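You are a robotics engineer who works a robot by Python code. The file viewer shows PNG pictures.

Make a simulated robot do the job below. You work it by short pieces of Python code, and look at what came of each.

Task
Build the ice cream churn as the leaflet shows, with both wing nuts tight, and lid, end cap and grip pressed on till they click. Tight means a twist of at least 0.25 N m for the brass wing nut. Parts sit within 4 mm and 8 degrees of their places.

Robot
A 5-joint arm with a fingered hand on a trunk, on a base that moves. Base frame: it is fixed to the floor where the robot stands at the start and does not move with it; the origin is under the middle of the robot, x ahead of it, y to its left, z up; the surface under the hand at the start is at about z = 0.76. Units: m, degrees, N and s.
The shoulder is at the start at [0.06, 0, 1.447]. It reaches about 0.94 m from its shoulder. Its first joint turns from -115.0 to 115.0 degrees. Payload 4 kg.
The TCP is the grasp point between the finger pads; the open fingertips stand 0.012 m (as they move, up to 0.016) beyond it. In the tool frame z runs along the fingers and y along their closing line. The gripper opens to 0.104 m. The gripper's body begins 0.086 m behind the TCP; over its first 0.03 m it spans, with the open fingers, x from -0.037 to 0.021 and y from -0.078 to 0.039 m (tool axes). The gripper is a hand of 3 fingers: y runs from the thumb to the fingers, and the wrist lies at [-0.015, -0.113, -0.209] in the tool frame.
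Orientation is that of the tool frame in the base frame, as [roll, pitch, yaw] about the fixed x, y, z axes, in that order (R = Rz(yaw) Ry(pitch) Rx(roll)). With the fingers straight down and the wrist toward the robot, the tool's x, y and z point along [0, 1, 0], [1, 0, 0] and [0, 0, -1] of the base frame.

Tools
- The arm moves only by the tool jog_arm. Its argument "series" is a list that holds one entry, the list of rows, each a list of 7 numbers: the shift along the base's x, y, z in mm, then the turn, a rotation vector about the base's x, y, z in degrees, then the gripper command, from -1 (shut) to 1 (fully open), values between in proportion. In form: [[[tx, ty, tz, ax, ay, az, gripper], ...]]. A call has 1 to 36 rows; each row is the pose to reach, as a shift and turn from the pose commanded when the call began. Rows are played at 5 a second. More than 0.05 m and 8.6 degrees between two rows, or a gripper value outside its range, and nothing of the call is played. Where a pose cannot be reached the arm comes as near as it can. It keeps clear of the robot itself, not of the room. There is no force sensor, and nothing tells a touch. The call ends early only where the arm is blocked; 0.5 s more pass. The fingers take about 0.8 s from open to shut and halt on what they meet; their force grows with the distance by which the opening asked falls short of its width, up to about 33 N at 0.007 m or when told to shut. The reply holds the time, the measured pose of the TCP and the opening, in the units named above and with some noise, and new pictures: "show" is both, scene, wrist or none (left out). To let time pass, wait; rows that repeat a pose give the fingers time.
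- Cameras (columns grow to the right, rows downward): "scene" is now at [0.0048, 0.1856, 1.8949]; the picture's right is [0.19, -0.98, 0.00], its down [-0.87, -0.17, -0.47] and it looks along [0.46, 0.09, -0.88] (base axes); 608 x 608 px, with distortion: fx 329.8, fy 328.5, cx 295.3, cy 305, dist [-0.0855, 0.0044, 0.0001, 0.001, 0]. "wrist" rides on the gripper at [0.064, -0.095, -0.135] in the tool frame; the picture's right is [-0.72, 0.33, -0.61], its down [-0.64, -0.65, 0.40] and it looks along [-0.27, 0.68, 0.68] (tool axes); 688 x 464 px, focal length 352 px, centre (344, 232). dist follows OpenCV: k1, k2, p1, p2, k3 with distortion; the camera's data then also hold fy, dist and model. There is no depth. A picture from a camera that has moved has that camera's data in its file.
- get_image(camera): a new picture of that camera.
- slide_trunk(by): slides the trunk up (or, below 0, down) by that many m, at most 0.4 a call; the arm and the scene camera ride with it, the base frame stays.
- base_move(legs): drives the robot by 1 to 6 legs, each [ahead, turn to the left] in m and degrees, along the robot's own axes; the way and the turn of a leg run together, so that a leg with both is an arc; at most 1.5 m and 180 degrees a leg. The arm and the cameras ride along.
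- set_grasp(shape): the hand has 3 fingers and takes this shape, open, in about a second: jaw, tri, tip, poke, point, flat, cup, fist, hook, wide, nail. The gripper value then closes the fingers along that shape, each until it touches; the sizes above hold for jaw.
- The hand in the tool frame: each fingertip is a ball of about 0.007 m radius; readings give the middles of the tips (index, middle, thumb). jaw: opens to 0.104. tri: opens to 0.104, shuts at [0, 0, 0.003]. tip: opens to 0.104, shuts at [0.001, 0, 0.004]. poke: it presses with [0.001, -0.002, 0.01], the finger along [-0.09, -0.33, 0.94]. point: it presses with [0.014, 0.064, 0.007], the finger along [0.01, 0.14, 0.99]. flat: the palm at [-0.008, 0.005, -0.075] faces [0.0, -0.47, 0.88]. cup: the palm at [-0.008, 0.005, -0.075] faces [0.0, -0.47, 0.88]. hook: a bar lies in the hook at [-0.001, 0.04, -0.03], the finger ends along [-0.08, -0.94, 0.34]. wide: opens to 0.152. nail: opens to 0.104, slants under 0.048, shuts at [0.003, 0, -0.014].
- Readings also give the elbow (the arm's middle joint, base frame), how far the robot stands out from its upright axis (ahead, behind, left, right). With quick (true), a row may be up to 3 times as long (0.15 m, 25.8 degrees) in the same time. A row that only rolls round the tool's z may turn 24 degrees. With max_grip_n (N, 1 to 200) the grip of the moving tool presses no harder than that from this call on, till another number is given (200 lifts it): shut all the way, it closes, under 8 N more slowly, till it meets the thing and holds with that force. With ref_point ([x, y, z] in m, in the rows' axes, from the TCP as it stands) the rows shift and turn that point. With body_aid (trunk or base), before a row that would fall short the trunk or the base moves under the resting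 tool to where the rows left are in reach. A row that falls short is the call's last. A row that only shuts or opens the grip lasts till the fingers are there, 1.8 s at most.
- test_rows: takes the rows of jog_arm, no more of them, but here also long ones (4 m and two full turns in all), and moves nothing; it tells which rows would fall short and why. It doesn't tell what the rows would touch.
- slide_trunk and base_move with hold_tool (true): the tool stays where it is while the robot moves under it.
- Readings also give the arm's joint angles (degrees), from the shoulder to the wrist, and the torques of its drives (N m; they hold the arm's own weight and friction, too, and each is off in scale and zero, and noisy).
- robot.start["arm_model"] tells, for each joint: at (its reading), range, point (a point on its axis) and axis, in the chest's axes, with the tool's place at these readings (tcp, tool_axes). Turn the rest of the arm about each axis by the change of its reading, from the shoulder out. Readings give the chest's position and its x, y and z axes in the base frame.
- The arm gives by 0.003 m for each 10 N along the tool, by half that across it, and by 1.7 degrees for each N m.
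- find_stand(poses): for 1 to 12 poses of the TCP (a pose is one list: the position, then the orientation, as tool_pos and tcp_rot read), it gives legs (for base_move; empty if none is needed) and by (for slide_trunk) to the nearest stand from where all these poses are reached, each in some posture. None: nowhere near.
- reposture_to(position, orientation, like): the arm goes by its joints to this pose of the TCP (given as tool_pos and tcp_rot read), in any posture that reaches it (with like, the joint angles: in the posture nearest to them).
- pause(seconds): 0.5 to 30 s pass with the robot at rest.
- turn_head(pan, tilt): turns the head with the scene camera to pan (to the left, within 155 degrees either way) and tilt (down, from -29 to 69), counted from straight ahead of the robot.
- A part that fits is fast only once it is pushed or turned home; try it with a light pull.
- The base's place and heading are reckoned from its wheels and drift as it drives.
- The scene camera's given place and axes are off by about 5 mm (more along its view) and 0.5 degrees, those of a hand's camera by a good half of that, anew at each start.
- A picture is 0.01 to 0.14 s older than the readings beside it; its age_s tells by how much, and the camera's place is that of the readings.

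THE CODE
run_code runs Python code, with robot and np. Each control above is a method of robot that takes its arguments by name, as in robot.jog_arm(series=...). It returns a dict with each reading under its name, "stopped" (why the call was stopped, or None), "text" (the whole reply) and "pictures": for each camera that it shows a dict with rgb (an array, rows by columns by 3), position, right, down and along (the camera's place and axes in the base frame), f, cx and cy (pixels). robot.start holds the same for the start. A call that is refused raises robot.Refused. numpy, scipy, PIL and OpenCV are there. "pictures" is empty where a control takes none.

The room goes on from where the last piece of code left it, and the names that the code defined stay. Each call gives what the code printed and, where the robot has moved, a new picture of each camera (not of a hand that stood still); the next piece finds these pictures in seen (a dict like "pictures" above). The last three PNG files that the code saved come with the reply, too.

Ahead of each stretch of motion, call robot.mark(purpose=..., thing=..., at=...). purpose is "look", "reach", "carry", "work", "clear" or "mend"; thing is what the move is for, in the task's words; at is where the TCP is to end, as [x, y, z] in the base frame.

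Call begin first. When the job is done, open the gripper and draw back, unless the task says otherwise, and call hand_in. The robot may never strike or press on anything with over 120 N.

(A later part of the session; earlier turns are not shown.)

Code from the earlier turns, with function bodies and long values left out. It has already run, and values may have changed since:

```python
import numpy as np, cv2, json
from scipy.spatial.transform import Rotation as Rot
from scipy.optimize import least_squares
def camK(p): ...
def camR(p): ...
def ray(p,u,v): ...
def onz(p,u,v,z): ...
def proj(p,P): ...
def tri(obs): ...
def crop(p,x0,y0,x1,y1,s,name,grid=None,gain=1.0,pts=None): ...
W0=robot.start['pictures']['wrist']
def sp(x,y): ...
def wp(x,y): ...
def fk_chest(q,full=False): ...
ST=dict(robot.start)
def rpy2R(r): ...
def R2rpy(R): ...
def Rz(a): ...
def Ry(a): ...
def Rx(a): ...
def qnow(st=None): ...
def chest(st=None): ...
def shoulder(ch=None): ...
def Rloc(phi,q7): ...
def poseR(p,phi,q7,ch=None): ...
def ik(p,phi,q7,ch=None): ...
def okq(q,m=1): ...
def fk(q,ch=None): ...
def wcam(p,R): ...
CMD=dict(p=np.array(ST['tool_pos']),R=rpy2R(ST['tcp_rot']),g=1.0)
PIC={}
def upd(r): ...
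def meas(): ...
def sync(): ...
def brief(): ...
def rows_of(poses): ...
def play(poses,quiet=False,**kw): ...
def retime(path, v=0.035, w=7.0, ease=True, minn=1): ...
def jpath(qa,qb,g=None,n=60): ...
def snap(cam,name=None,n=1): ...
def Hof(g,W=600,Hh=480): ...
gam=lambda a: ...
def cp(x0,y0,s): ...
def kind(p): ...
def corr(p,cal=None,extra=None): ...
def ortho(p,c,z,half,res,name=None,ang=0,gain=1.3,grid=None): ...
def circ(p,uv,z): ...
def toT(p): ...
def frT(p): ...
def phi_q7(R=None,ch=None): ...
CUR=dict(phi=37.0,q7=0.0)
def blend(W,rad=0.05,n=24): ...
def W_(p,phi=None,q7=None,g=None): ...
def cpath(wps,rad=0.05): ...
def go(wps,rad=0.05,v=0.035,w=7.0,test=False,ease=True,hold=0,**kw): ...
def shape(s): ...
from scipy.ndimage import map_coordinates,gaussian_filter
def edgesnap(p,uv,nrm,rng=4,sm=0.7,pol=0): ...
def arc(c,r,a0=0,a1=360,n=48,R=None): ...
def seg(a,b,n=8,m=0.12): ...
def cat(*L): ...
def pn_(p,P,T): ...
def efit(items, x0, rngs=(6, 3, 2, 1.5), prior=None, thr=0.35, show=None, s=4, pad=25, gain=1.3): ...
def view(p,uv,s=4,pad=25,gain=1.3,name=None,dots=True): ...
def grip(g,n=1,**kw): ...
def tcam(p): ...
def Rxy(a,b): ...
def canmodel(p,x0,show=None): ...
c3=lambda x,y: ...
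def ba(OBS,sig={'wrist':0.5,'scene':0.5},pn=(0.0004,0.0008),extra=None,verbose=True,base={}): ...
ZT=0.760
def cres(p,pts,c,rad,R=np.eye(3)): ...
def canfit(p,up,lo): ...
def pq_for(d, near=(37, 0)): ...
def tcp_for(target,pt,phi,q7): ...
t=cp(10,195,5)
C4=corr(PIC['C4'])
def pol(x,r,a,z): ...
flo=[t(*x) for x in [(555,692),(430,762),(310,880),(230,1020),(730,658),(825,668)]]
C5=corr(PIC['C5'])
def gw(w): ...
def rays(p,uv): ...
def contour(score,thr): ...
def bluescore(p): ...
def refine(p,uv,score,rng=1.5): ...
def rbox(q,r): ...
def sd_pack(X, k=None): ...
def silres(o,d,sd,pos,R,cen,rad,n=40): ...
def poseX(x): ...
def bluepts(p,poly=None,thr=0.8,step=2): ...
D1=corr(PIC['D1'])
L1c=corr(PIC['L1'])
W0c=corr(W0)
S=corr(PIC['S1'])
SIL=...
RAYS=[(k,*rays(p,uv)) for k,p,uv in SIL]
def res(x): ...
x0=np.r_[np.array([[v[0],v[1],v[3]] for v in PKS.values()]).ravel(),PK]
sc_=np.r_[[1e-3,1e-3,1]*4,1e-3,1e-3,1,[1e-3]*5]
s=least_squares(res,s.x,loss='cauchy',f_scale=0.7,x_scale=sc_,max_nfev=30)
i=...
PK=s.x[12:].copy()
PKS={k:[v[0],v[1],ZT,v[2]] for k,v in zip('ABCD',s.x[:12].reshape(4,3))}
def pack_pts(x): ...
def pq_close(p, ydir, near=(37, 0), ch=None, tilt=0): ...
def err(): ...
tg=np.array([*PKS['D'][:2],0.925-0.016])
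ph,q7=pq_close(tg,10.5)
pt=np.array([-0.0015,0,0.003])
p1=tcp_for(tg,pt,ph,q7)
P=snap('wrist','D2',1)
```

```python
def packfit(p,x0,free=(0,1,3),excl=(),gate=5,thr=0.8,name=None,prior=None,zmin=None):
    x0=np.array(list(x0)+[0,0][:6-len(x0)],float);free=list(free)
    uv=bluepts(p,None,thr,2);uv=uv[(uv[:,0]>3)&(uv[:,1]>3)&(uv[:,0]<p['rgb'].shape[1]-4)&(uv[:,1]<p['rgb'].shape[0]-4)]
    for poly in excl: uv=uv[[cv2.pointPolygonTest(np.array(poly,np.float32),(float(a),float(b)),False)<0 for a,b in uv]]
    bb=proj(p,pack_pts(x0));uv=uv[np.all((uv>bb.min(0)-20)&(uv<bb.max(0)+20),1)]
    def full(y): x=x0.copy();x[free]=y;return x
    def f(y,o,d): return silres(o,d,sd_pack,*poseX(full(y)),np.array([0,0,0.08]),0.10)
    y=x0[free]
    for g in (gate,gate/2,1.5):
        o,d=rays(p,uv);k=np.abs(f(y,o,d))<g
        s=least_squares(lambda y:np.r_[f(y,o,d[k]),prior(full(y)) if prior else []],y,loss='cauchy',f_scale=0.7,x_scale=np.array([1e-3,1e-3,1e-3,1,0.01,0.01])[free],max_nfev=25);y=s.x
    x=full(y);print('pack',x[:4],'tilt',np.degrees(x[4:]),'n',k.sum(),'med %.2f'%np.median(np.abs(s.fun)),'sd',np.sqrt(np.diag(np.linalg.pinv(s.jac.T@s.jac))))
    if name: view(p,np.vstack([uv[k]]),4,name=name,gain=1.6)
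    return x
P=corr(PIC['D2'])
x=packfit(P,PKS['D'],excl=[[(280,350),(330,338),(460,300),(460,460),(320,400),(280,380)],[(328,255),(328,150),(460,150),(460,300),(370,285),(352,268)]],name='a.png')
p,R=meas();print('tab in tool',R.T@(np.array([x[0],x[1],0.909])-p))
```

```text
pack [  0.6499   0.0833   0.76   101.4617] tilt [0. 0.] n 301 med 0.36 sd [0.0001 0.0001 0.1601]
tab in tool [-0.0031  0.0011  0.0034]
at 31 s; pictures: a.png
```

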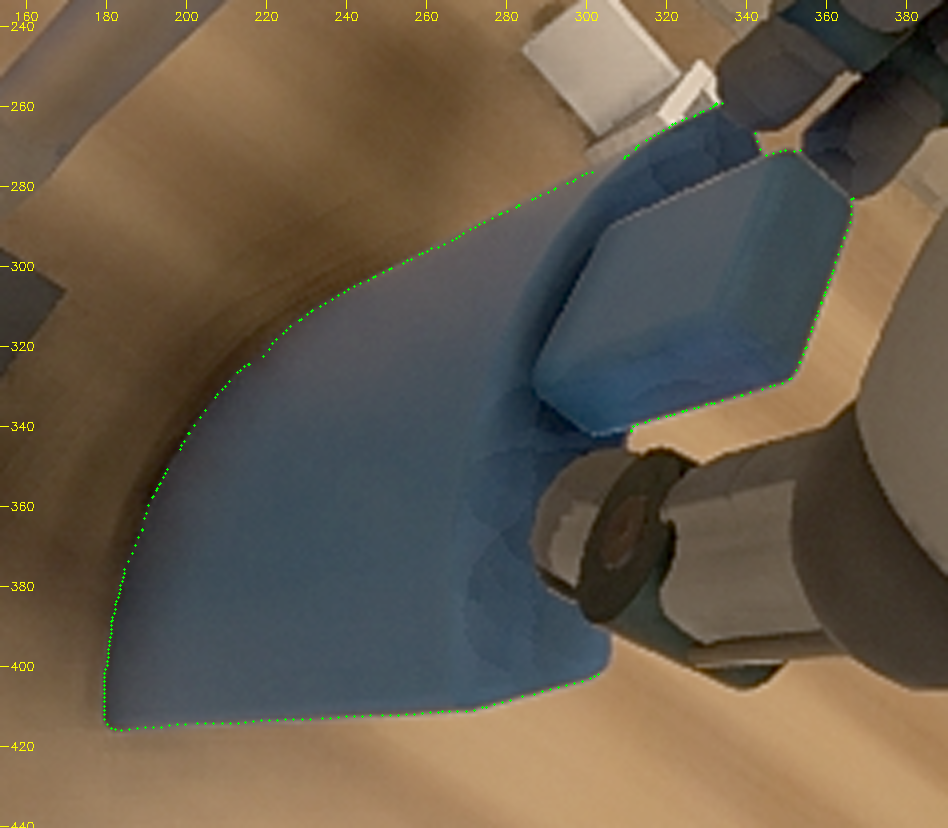

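```python
grip(-1,max_grip_n=15);print(ST['fingertips'])
robot.mark(purpose='carry',thing='ice pack',at=[0.294,0.566,0.927])
go([CMD['p']+[0,0,0.04]],v=0.02);print(ST['fingertips'])
P=snap('wrist','D3',2)
crop(P,150,180,450,464,4,'a.png',grid=20,gain=1.6);
```

```text
t 33.0 tcp [0.6486 0.0862 0.9122] err mm [0.7 1.1 0.3] rot [ 0.1  0.1 -0.2] w 0.0258 q [ -7.   83.3  79.5 -19.8  -4.3] phi 37.0 tq [  0.17 -19.47  -2.35  -0.56  -0.02] ch [0.0, -0.0002, 1.447] stop None
[[0.0054, 0.0189, 0.0037], [-0.0111, 0.0166, 0.0039], [-0.0001, -0.0242, 0.0026]]
t 34.4 tcp [0.6474 0.0842 0.9526] err mm [-0.5 -0.9  0.7] rot [ 0.1  0.2 -0.3] w 0.0208 q [ -6.9  76.6  85.9 -19.5  -4.4] phi 37.0 tq [  0.66 -21.69  -3.1   -0.93   0.03] ch [0.0002, -0.0002, 1.447] stop None
[[0.0046, 0.0188, 0.0037], [-0.0125, 0.009, 0.0021], [-0.0003, -0.0184, 0.0019]]
at 34 s; pictures: scene, wrist, a.png
```

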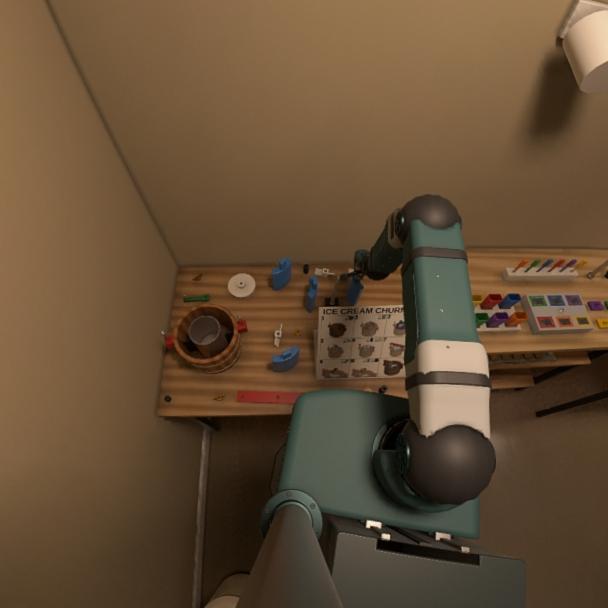

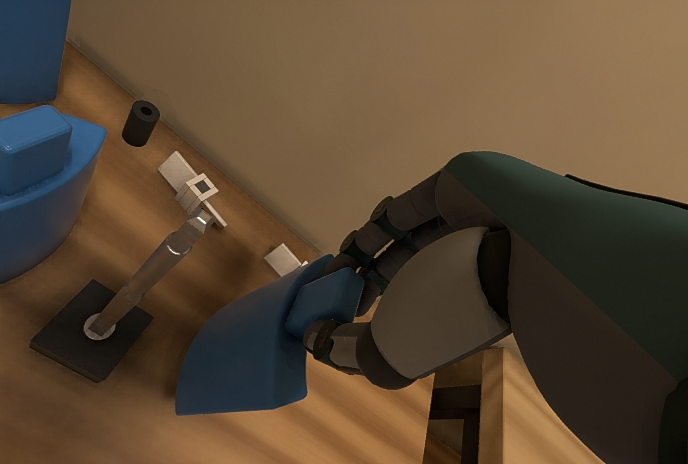

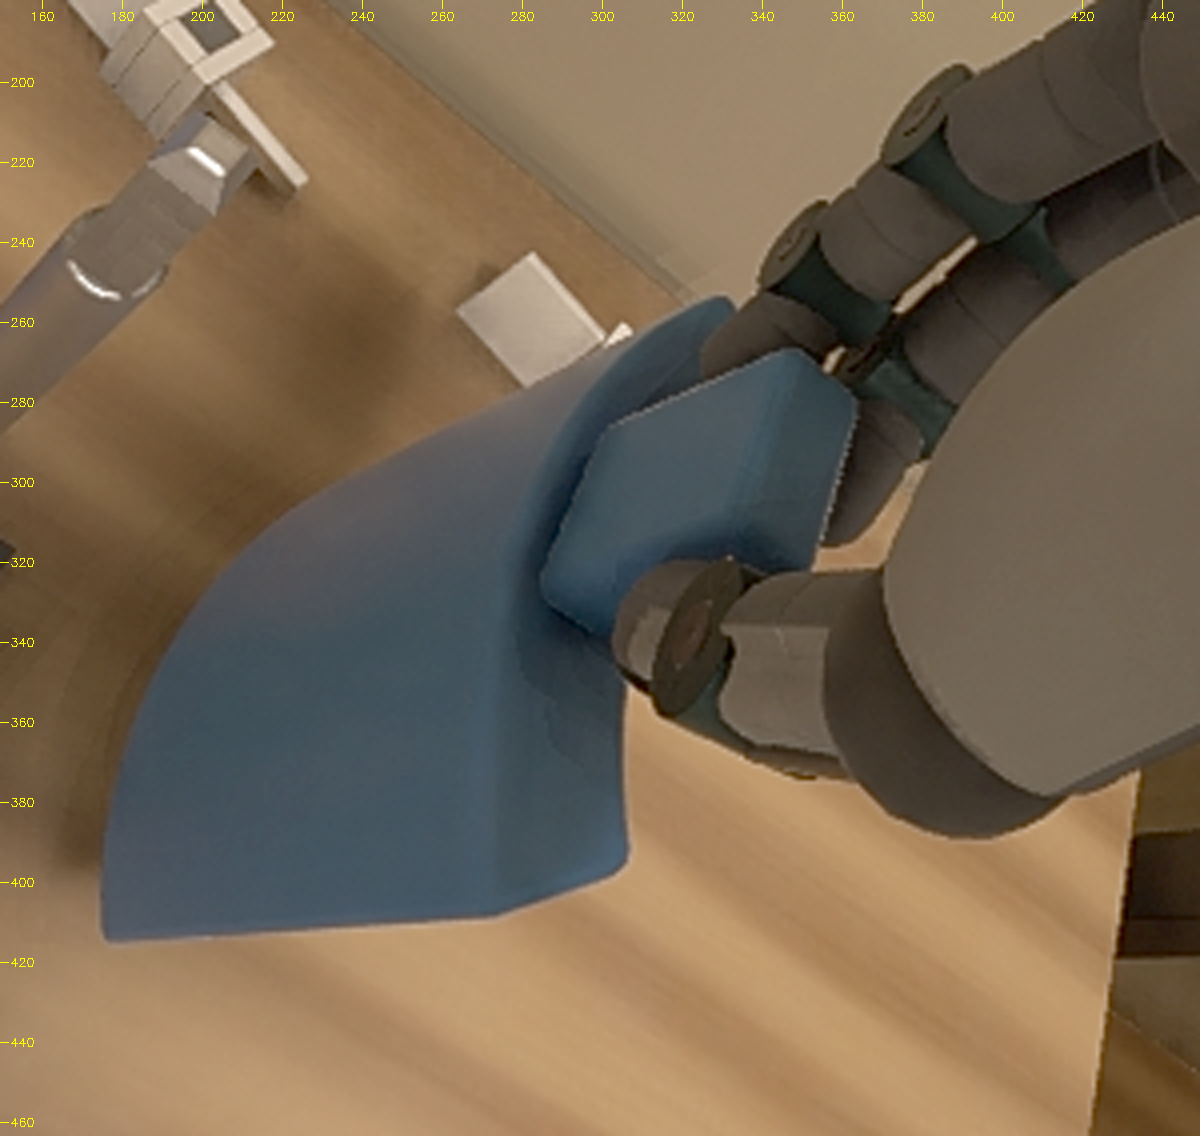

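```python
def to_tool(x,p,R):
    pos,Rm=poseX(np.r_[x,[0,0]][:6]);return R.T@(pos-p),R.T@Rm
FL=np.diag([1.,-1,-1])
def flipcam(p):
    # the camera in the tool frame turned z-up (x, -y, -z), for fitting upright things in the hand
    q=tcam(p);q['position']=FL@q['position']
    for k in('right','down','along'): q[k]=FL@q[k]
    return q
def X6(pos,Rm):
    z=Rm[:,2];ax=np.cross([0,0,1],z);ax=ax/(np.linalg.norm(ax)+1e-12)*np.arccos(np.clip(z[2],-1,1));Y=Rxy(ax[0],ax[1]).T@Rm
    return np.r_[pos,np.degrees(np.arctan2(Y[1,0],Y[0,0])),ax[:2]]
def held(x): pos,Rm=poseX(x);return FL@pos,FL@Rm     # pose in the tool frame
p2,R2=np.array(PIC['D2']['st']['tool_pos']),rpy2R(PIC['D2']['st']['tcp_rot'])
pos,Rm=to_tool(x,p2,R2);xh0=X6(FL@pos,FL@Rm);print(xh0)
HANDX=[[(300,335),(315,317),(375,317),(460,200),(460,460),(340,380),(310,362)],[(323,268),(340,240),(460,150),(460,320),(352,320),(366,280),(347,263),(325,274)]]
xh=packfit(flipcam(PIC['D3']),xh0,free=range(6),excl=HANDX,gate=8,name='a.png')
TUB=np.array([0.358,0.5415]);TYAW=-65.5;ZF=0.775
def place_pose(hp,hR,pos,yaw,near=None,wy=0.3,ch=None):
    # pitch, roll and TCP that put the held part upright at pos with this yaw, as near as five joints can
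    def f(x):
        p=tcp_for(pos,hp,*x) ;R=poseR(p,*x,ch)[0];e=Rot.from_matrix(R@hR@Rz(yaw).T).as_rotvec(degrees=True);return e*[1,1,wy]
    s=least_squares(f,near or (CUR['phi'],CUR['q7']));print('phi,q7',s.x,'left deg',s.fun/[1,1,wy]);return tcp_for(pos,hp,*s.x),*s.x
def sector(a,z=ZF): return np.array([*(TUB+0.0680*np.array([np.cos(np.radians(TYAW+a)),np.sin(np.radians(TYAW+a))])),z]),TYAW+a
pos,yaw=sector(225,0.945);p1,ph,q7=place_pose(*held(xh),pos,yaw);print(p1)
go([np.array([0.647,0.085,1.17]),W_([0.53,0.37,1.17],ph,q7),W_([p1[0],p1[1],1.17]),W_(p1)],rad=[0.05,0.2,0.04],v=0.032)
print(ST['fingertips'])
P=snap('wrist','D4',3)
crop(P,60,160,420,464,4,'b.png',grid=20,gain=2);
```

```text
[ 0.0037 -0.0014 -0.1523  0.9639 -0.0017 -0.0454]
pack [ 0.0137  0.002  -0.1544  4.4347] tilt [ 1.0734 -4.7103] n 276 med 0.15 sd [0.0001 0.0002 0.0006 0.2398 0.0035 0.0028]
phi,q7 [38.3073 -6.2148] left deg [0.3912 0.7812 6.0145]
[0.2971 0.5632 1.1   ]
t 40.6 tcp [0.2992 0.5638 1.1003] err mm [2.1 0.6 0.3] rot [-0.1  0.1  0.1] w 0.018 q [-66.1  55.7  97.5 -11.6  -6.2] phi 38.4 tq [  0.72 -21.18  -3.83  -1.05   0.06] ch [-0.0002, 0.0002, 1.4471] stop None
[[0.0069, 0.019, 0.0037], [-0.0111, 0.0081, 0.0011], [0.0002, -0.0185, 0.0036]]
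at 41 s; pictures: scene, wrist, a.png, b.png
```

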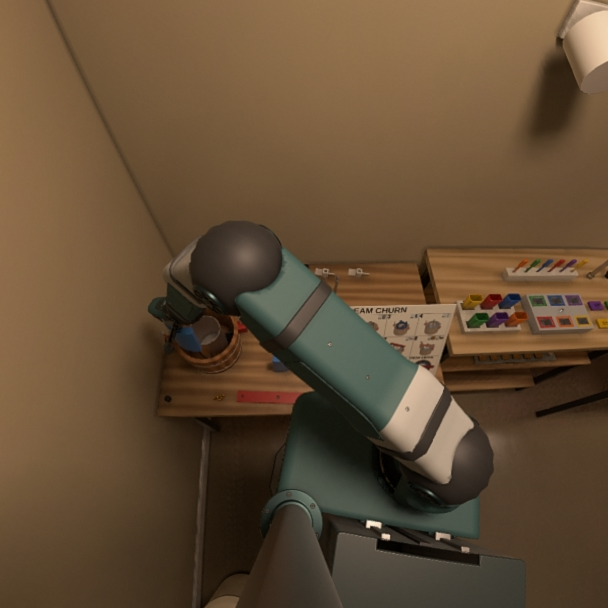

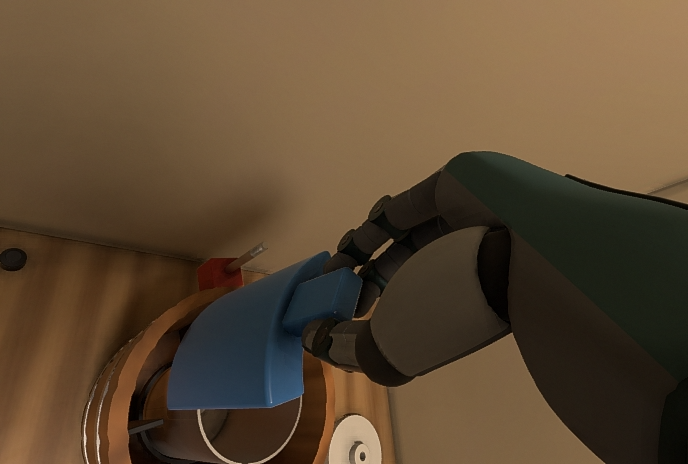

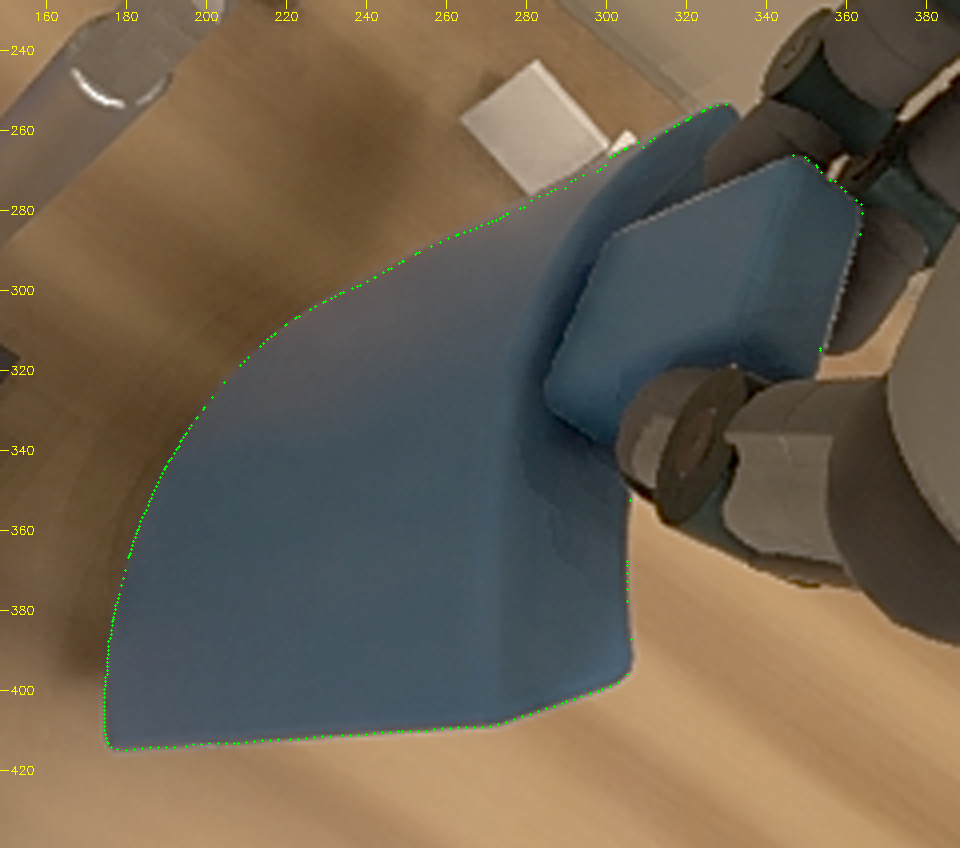

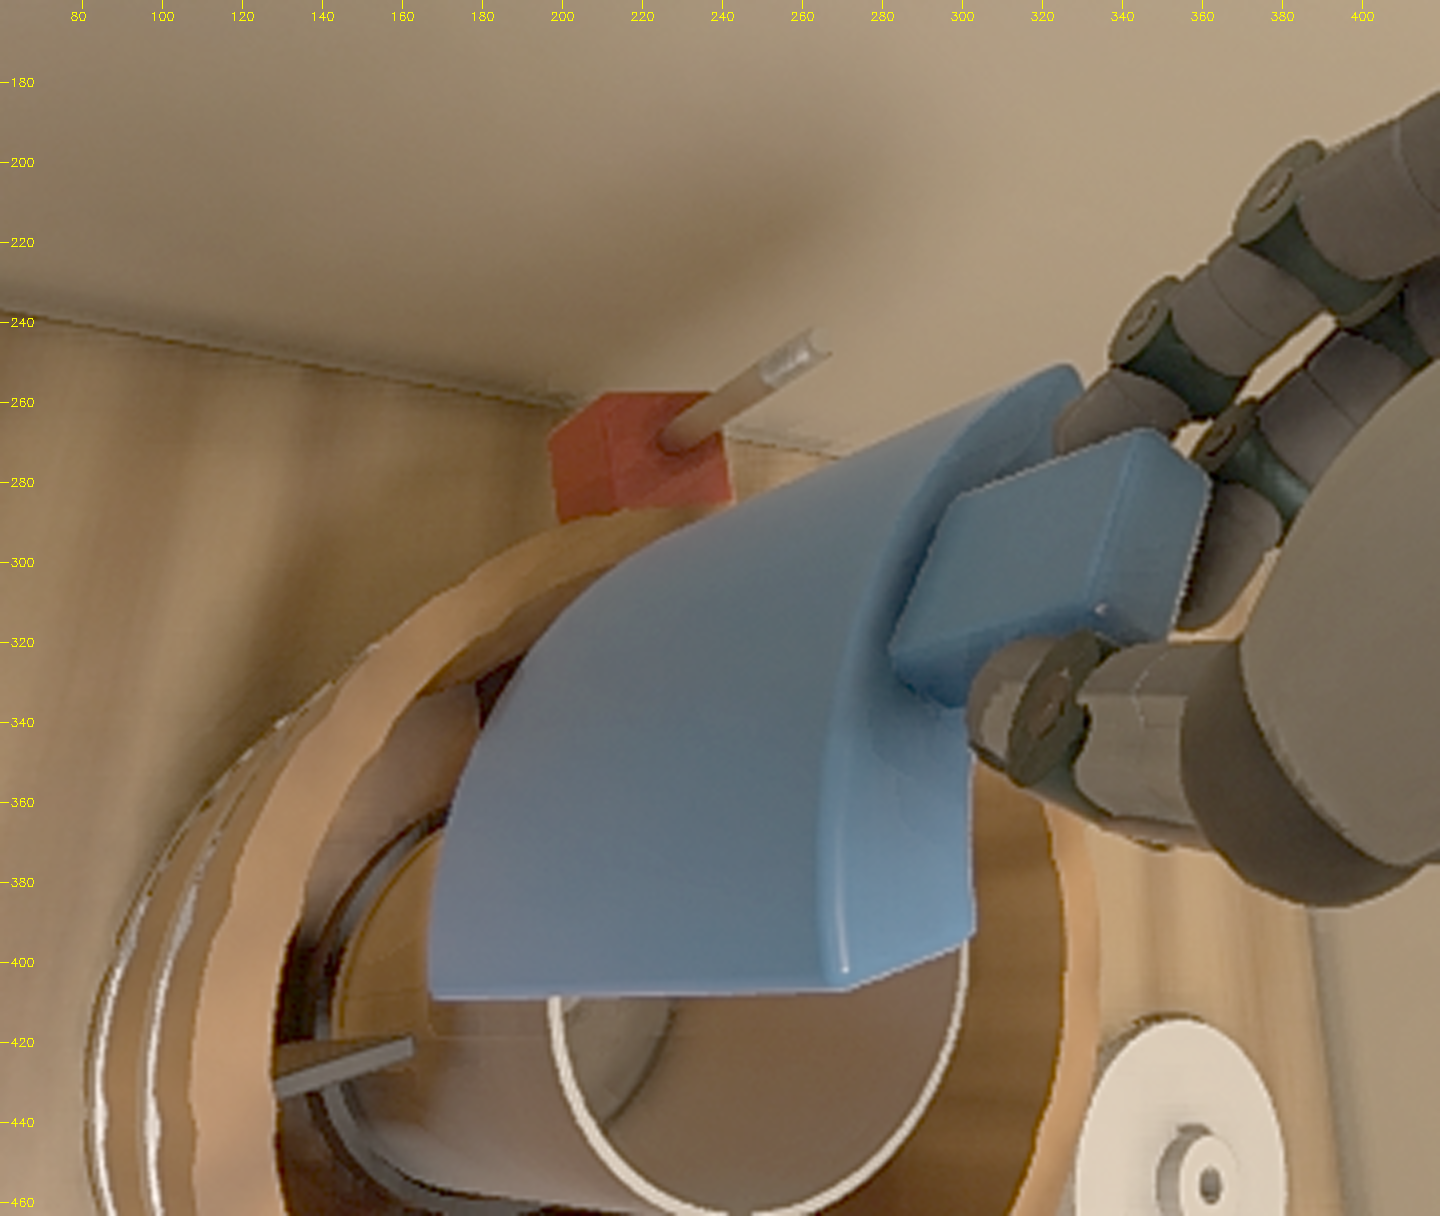

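```python
xh=packfit(flipcam(PIC['D4']),xh,free=range(6),excl=HANDX+[[(190,410),(300,392),(310,464),(190,464)]],gate=12,name='a.png')
P=corr(PIC['D4']);u=cp(60,160,4)
print('can outer',circ(P,[u(*x) for x in[(549,1010),(585,1125),(660,1200),(850,1190),(935,1100),(968,970)]],0.925))
print('tub inner',circ(P,[u(*x) for x in[(274,1100),(290,960),(335,800),(420,690),(540,595),(1055,830),(1067,980),(1045,1140)]],0.910))
def world(xh):
    p,R=meas();hp,hR=held(xh);return X6(p+R@hp,R@hR)
w=world(xh);print('pack now',w[:4],np.degrees(w[4:]),'want',sector(225))
for wy in (0.15,0.3,0.6): place_pose(*held(xh),*sector(225),wy=wy)
```

```text
pack [ 0.0217  0.0017 -0.1544  6.6585] tilt [ 1.0078 -7.5333] n 237 med 0.23 sd [0.0002 0.0003 0.0006 0.1918 0.0033 0.0021]
can outer (array([0.3595, 0.5429, 0.0506]), array([ 0.5, -0.2, -0.5, -0. ,  0.9, -0.7]))
tub inner (array([0.3591, 0.5428, 0.0942]), array([-0.1, -0.8,  1.3, -0. , -0.4,  0.5, -1. ,  0.7]))
pack now [  0.2887   0.5684   0.9448 167.8239] [1.1963 3.5361] want (array([0.2943, 0.5653, 0.775 ]), 159.5)
phi,q7 [ 38.6362 -11.4031] left deg [ 0.2262  0.3963 12.6746]
phi,q7 [38.5996 -9.6198] left deg [ 0.7585  1.3759 10.8893]
phi,q7 [38.375 -5.677] left deg [1.8287 3.5904 6.937 ]
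at 41 s; pictures: a.png
```

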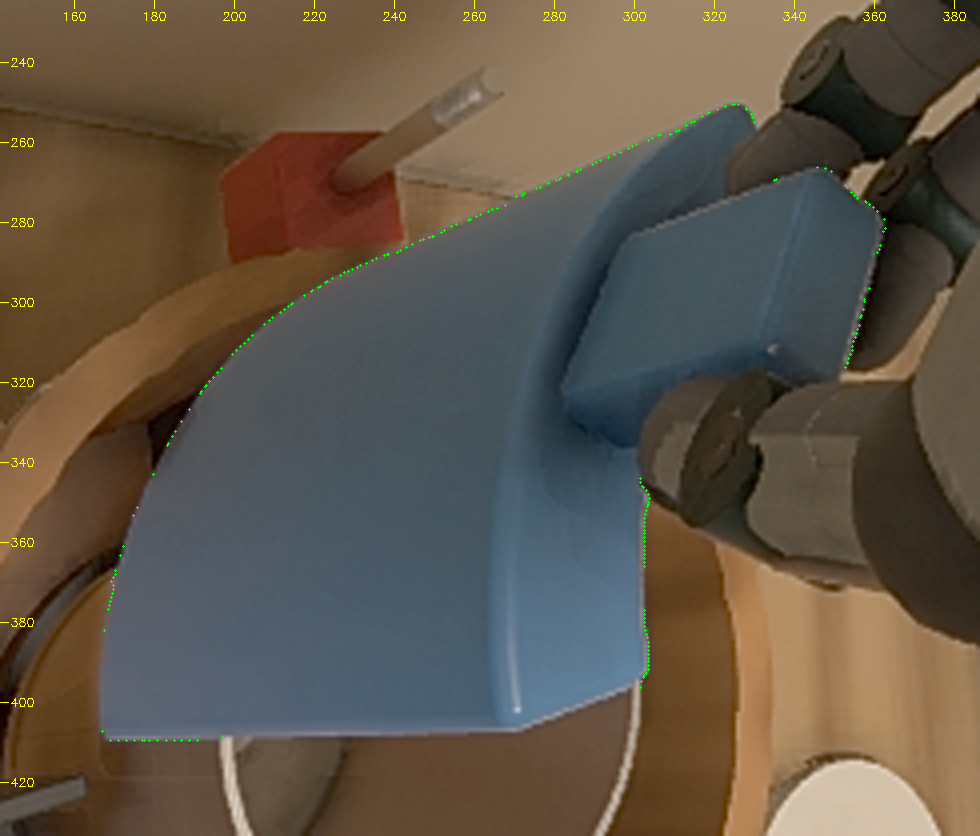

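```python
u=cp(60,160,4);u6=cp(60,130,4);C6=corr(PIC['C6'])
TUB=np.array([0.3585,0.5422])
for p,pts in [(C4,flo),(C5,[u(408,525),u(320,570),u(230,645),u(160,735)]),(C6,[u6(434,598),u6(330,645),u6(240,720)]),(P,[u(430,694),u(476,682)])]:
    print([round(float(np.linalg.norm(onz(p,*q,0.775)[:2]-TUB)),4) for q in pts])
for p,pts in [(C4,[t(600,812),t(555,692)]),(C5,[u(468,635),u(408,525)])]:
    print([np.round([np.linalg.norm(v),np.degrees(np.arctan2(v[1],v[0]))],4).tolist() for v in [onz(p,*q,0.775)[:2]-TUB for q in pts]])
for p,pts in [(P,[u(412,1038),u(413,1054),u(278,1080),u(280,1098)]),(C6,[u6(502,1063),u6(517,1093),u6(203,1247),u6(222,1286),u6(585,337),u6(607,333),u6(681,505),u6(700,492)])]:
    print([np.round([np.linalg.norm(v),np.degrees(np.arctan2(v[1],v[0]))],4).tolist() for v in [onz(p,*q,0.871)[:2]-TUB for q in pts]])
```

```text
[0.0875, 0.0878, 0.0877, 0.0875, 0.0861, 0.0853]
[0.0849, 0.0854, 0.0856, 0.0857]
[0.0874, 0.0887, 0.0886]
[0.0876, 0.0876]
[[0.0589, 118.3525], [0.0875, 116.6622]]
[[0.0584, 117.4427], [0.0849, 116.7692]]
[[0.058, -157.4686], [0.0581, -154.3543], [0.0833, -156.8917], [0.0832, -154.5591]]
[[0.0581, -157.12], [0.0581, -153.4321], [0.0885, -156.7596], [0.0884, -154.0704], [0.0878, 116.5033], [0.0875, 114.1431], [0.0573, 117.7128], [0.0582, 113.8687]]
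at 41 s; pictures: none, as the robot has not moved
```

```python
def packpts(p,x,excl=(),g=2.5):
    uv=bluepts(p,None,0.8,2);uv=uv[(uv[:,0]>3)&(uv[:,1]>3)&(uv[:,0]<684)&(uv[:,1]<460)]
    for poly in excl: uv=uv[[cv2.pointPolygonTest(np.array(poly,np.float32),(float(a),float(b)),False)<0 for a,b in uv]]
    o,d=rays(p,uv);k=np.abs(silres(o,d,sd_pack,*poseX(x),np.array([0,0,0.08]),0.10))<g;return o,d[k]
xD3=packfit(flipcam(PIC['D3']),xh0,free=range(6),excl=HANDX,gate=8)
SET=[(flipcam(PIC['D4']),xh,range(6),HANDX),(flipcam(PIC['D3']),xD3,range(6),HANDX),(corr(PIC['D2']),x,(0,1,3),HANDX),(D1,np.r_[PKS['D'],0,0],(0,1,3),()),(W0c,np.r_[PKS['A'],0,0],(0,1,3),()),(corr(PIC['D2']),np.r_[PKS['C'],0,0],(0,1,3),()),(corr(PIC['D3']),np.r_[PKS['C'],0,0],(0,1,3),())]
DAT=[packpts(p,xx,e,4) for p,xx,f,e in SET];print([len(d[1]) for d in DAT])
def res(y,fix=None):
    k=y[:8].copy();i=8;r=[]
    for (p,xx,f,e),(o,d) in zip(SET,DAT):
        z=np.array(xx,float);z[list(f)]=y[i:i+len(f)];i+=len(f)
        r.append(silres(o,d,lambda X:sd_pack(X,k),*poseX(z),np.array([0,0,0.08]),0.10))
    return np.concatenate(r)
y0=np.r_[PK,np.concatenate([np.array(xx)[list(f)] for p,xx,f,e in SET])]
xs=np.r_[1e-3,1e-3,1,[1e-3]*5,np.concatenate([np.array([1e-3,1e-3,1e-3,1,0.01,0.01])[list(f)] for p,xx,f,e in SET])]
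s=least_squares(res,y0,loss='cauchy',f_scale=0.5,x_scale=xs,max_nfev=25)
print(s.x[:8],np.sqrt(np.diag(np.linalg.pinv(s.jac.T@s.jac)))[:8]*0.4,np.median(np.abs(s.fun)));print(s.x[8:14],s.x[20:].reshape(-1,3))
```

```text
pack [ 0.0137  0.002  -0.1544  4.4347] tilt [ 1.0734 -4.7103] n 276 med 0.15 sd [0.0001 0.0002 0.0006 0.2398 0.0035 0.0028]
[322, 287, 242, 288, 251, 154, 229]
[ 0.0581  0.0799 37.8976  0.1256  0.0689  0.0068  0.0136  0.166 ] [0.0003 0.0002 0.1443 0.0002 0.0003 0.0001 0.0001 0.0002] 0.18511550650609407
[ 0.0227  0.0025 -0.1534  6.501   0.0147 -0.1272] [[  0.649    0.0843 101.8161]
 [  0.6476   0.0844 101.3478]
 [  0.3358   0.269  217.6233]
 [  0.6116   0.2245 275.1691]
 [  0.6094   0.2257 276.2849]]
at 41 s; pictures: none, as the robot has not moved
```

```python
PK=s.x[:8].copy();xh=s.x[8:14].copy();TYAW=-65.2
def sector(a,z=ZF,r=0.069): return np.array([*(TUB+r*np.array([np.cos(np.radians(TYAW+a)),np.sin(np.radians(TYAW+a))])),z]),TYAW+a
def ydir(R=None): R=meas()[1] if R is None else R;return np.degrees(np.arctan2(R[1,1],R[0,1]))
def hang_move(xh,pos,yaw):
    # the part hangs from the pinch: turn the closing line by the yaw error, keep the pinch's offset from the part's foot
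    p,R=meas();w=world(xh);gp=np.array([0.002,0,0.003]);dy=(yaw-w[3]+180)%360-180
    G=pos+Rz(dy)@(p+R@gp-w[:3]);ph,q7=pq_close(G,ydir()+dy,(CUR['phi'],CUR['q7']),tilt=np.degrees(np.arcsin(-R[2,1])))
    print('now',w[:4],np.degrees(w[4:]),'turn',dy,'phi,q7',ph,q7);return tcp_for(G,gp,ph,q7),ph,q7
p1,ph,q7=hang_move(xh,*sector(225,0.885,0.071))
go([W_(p1+[0,0,0.05],ph,q7),W_(p1)],rad=0.01,v=0.015,w=3,hold=2)
print(ST['fingertips'])
P=snap('wrist','D5',3)
xh=packfit(flipcam(P),xh+[-0.008,0,0,0,0,0.055],free=range(6),excl=HANDX,gate=12)
w=world(xh);print(w[:4],np.degrees(w[4:]),sector(225,r=0.071))
crop(P,60,160,420,464,4,'b.png',grid=20,gain=2,pts=proj(flipcam(P),pack_pts(xh)));
```

```text
now [  0.2874   0.568    0.9457 167.6697] [1.2717 3.253 ] turn -7.869680057559066 phi,q7 38.01905711276113 2.351551005166787
t 42.7 tcp [0.3028 0.5622 1.0382] err mm [-0.4  1.4 -1.2] rot [-0.  -0.1 -0. ] w 0.0182 q [-65.   64.6  92.8 -15.4   2.5] phi 38.0 tq [  0.26 -21.91  -3.37  -1.18   0.04] ch [-0.0002, 0.0002, 1.447] stop None
[[0.0069, 0.019, 0.0037], [-0.0111, 0.0081, 0.0011], [0.0016, -0.0178, 0.0038]]
pack [ 0.0147  0.0013 -0.1542  6.2542] tilt [ 0.3346 -4.1698] n 226 med 0.22 sd [0.0004 0.0004 0.0004 0.1793 0.0038 0.0032]
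[  0.287    0.5718   0.8844 159.3825] [3.1122 4.6666] (array([0.2919, 0.5667, 0.775 ]), 159.8)
at 43 s; pictures: scene, wrist, b.png
```

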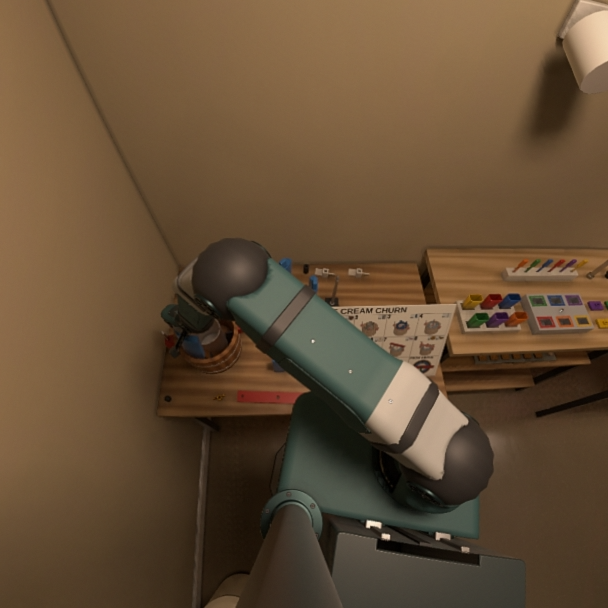

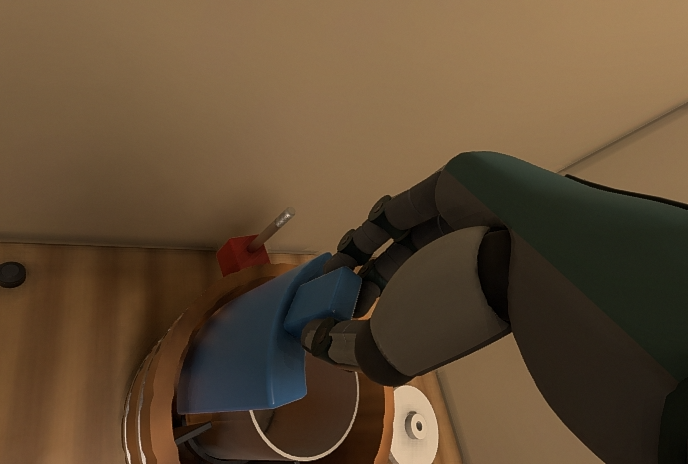

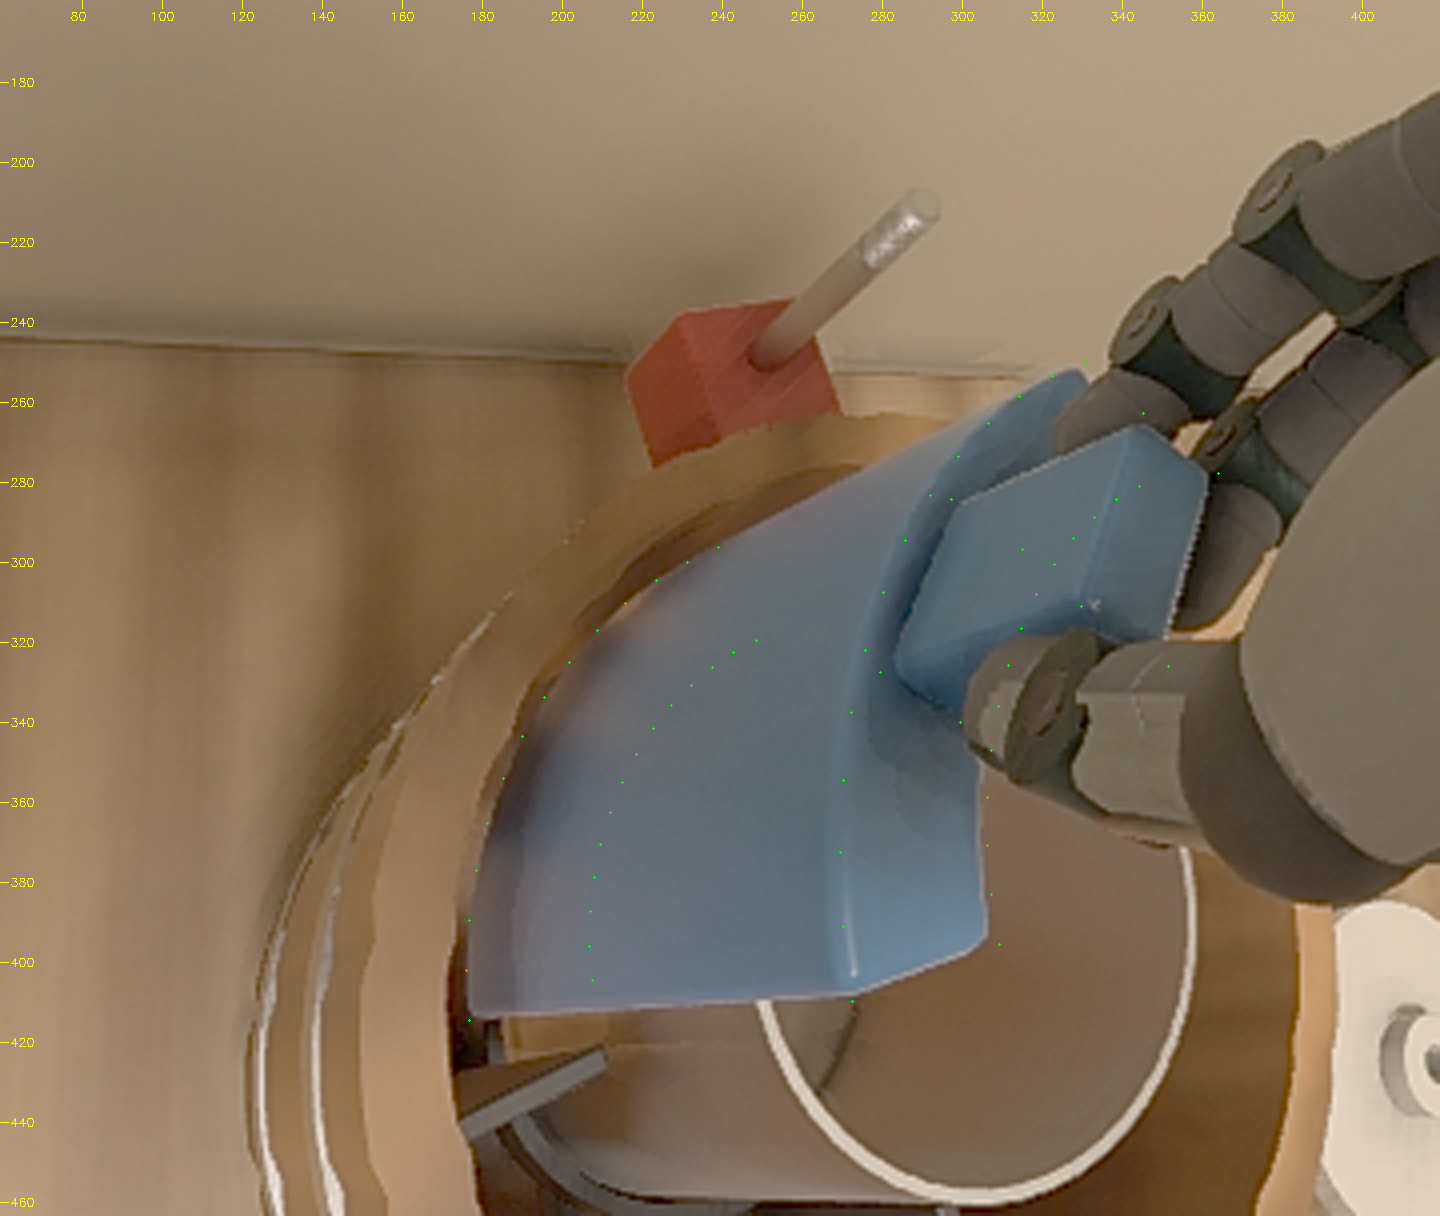

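```python
def report(w,a):
    v=w[:2]-TUB;n=np.radians(TYAW+a);er=np.array([np.cos(n),np.sin(n)]);et=np.array([-er[1],er[0]]);z=Rxy(w[4],w[5])[:2,2]
    print('radial %.1f tang %.1f height %.1f mm, yaw %.1f, lean out %.1f tang %.1f deg'%((v@er-0.069)*1e3,v@et*1e3,(w[2]-ZF)*1e3,(w[3]-TYAW-a+180)%360-180,np.degrees(z@er),np.degrees(z@et)));return np.r_[er,0],np.r_[et,0]
er,et=report(w,225)
go([CMD['p']+[0,0,-0.085]+0.0025*et],v=0.007)
P=snap('wrist','D6',3)
xh=packfit(flipcam(P),xh+[-0.003,0,0,0,0,0.02],free=range(6),excl=HANDX,gate=8,prior=lambda x:[(x[2]+0.1542)/0.0003],name='a.png')
w=world(xh);report(w,225)
crop(P,60,160,420,464,4,'b.png',grid=20,gain=2,pts=proj(flipcam(P),pack_pts(xh)));
```

```text
radial 8.3 tang -3.1 height 109.4 mm, yaw -0.4, lean out -5.4 tang 1.3 deg
t 45.8 tcp [0.3019 0.5585 0.9544] err mm [-0.5  0.  -0. ] rot [-0.  -0.1 -0. ] w 0.0182 q [-65.   77.6  83.4 -19.    2.4] phi 38.0 tq [  0.31 -22.38  -3.32  -1.17   0.11] ch [-0.0002, 0.0003, 1.447] stop None
pack [ 0.0147  0.0019 -0.1541  6.4632] tilt [ 0.541  -4.1606] n 172 med 0.18 sd [0.0007 0.0008 0.0003 0.2031 0.0065 0.005 ]
radial 8.0 tang 1.3 height 25.7 mm, yaw -0.2, lean out -5.5 tang 1.1 deg
at 46 s; pictures: scene, wrist, a.png, b.png
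```

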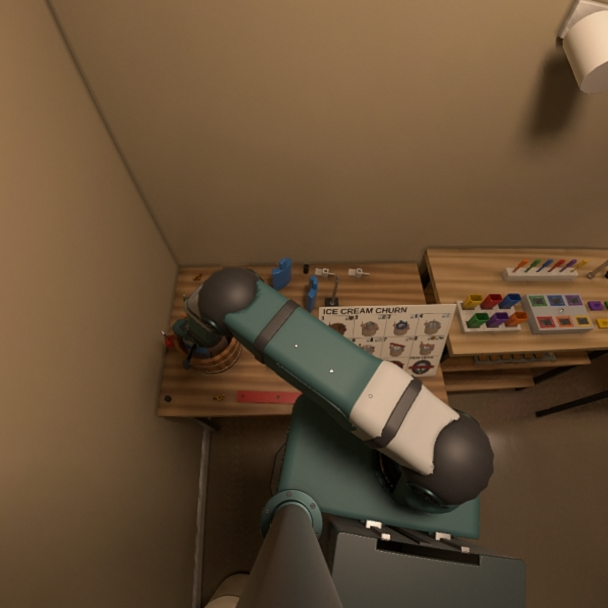

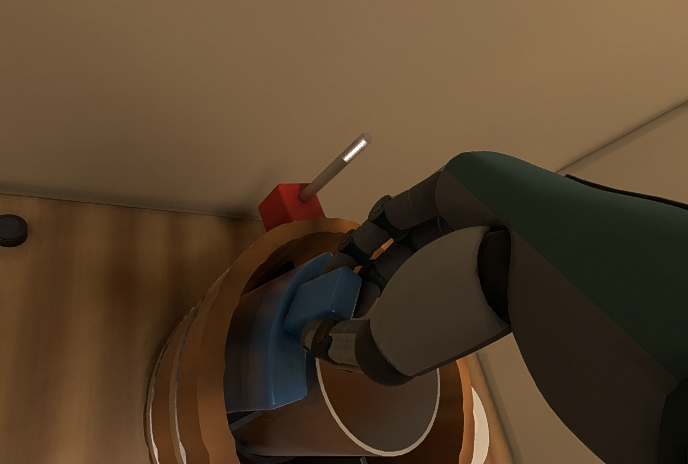

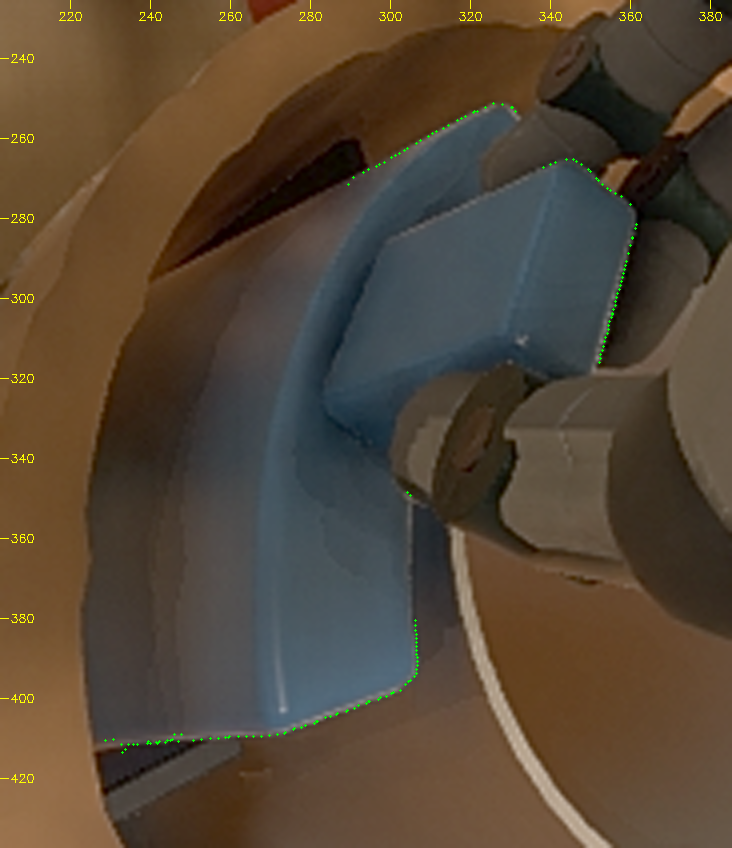

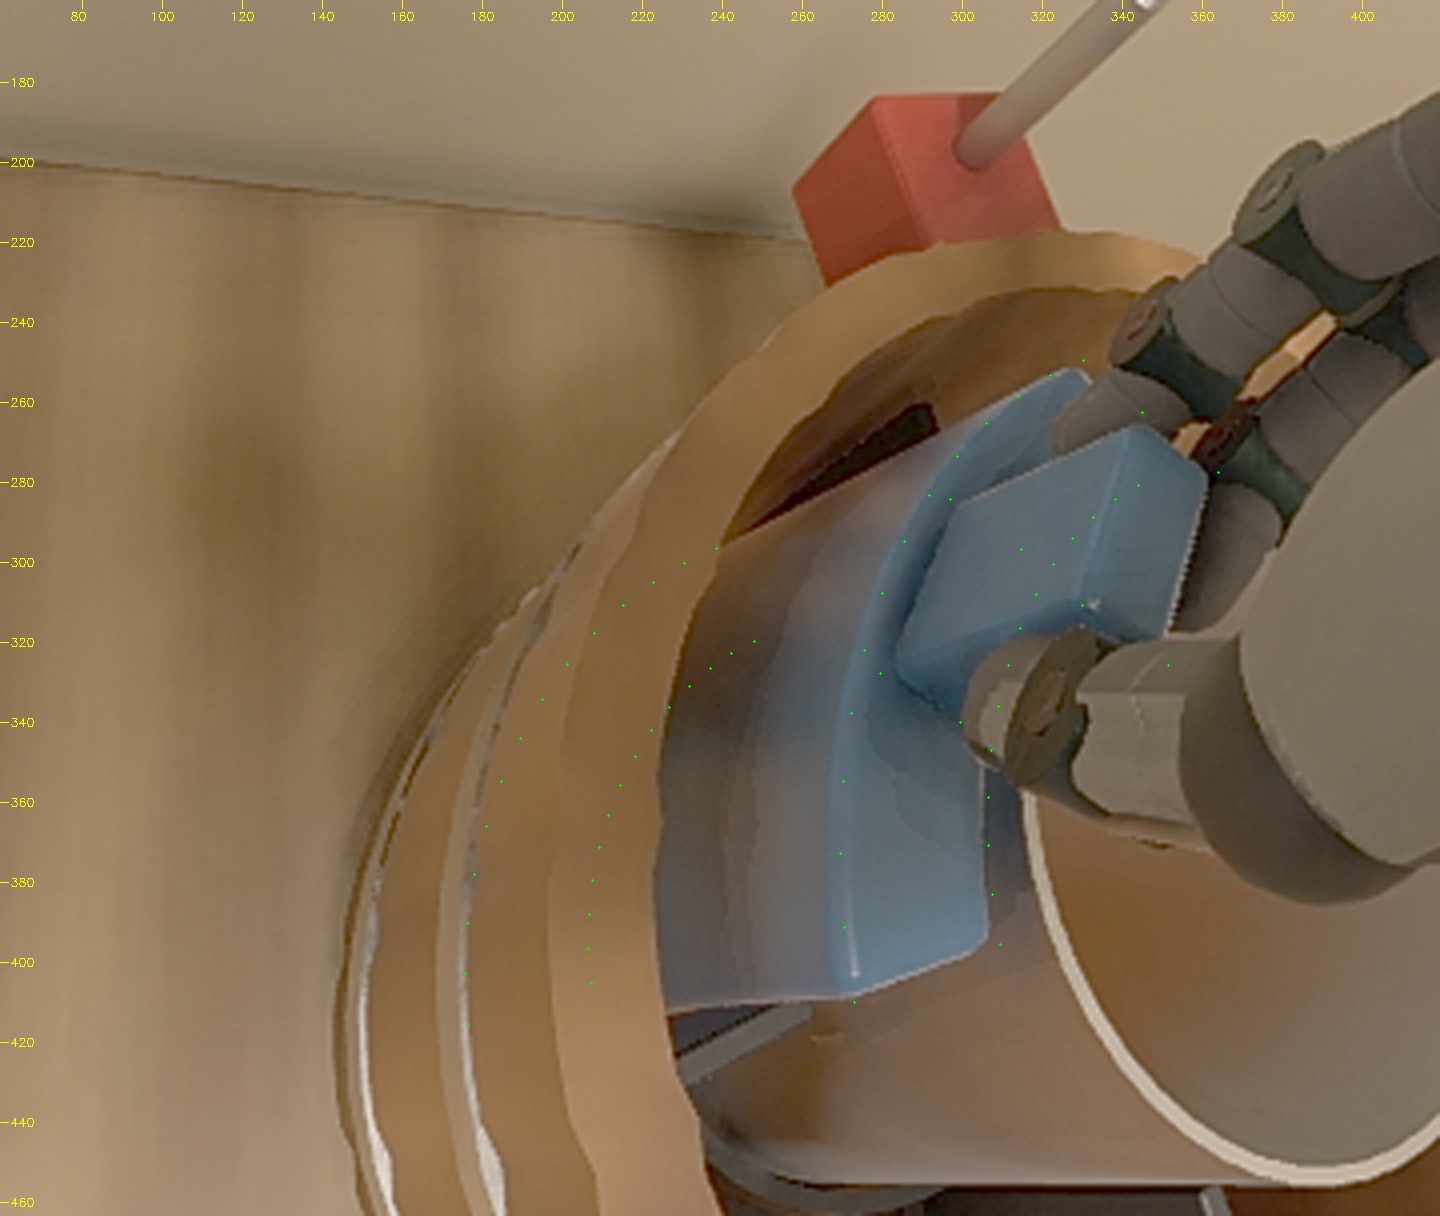

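```python
p0=CMD['p'].copy()
go([p0+0.008*er+[0,0,-0.004],p0-0.0005*er-0.001*et+[0,0,-0.012]],rad=0.001,v=0.0025,ease=False)
P=snap('wrist','D7',3)
xh=packfit(flipcam(P),xh+[-0.005,0,0,0,0,0.035],free=range(6),excl=HANDX,gate=8,prior=lambda x:[(x[2]+0.1542)/0.0003],name='a.png')
w=world(xh);report(w,225)
```

```text
t 48.1 tcp [0.3017 0.5593 0.9429] err mm [-1.5  0.1  0.5] rot [-0.1 -0.   0. ] w 0.0182 q [-65.   79.3  81.6 -18.9   2.4] phi 38.0 tq [  0.47 -22.48  -3.13  -1.08   0.03] ch [-0.0002, 0.0002, 1.447] stop None
pack [ 0.0147  0.0012 -0.1542  6.6723] tilt [ 0.3424 -4.1834] n 134 med 0.21 sd [0.001  0.001  0.0003 0.283  0.0077 0.007 ]
radial 8.4 tang 0.2 height 14.1 mm, yaw -0.0, lean out -5.5 tang 1.2 deg
at 48 s; pictures: scene, wrist, a.png
```

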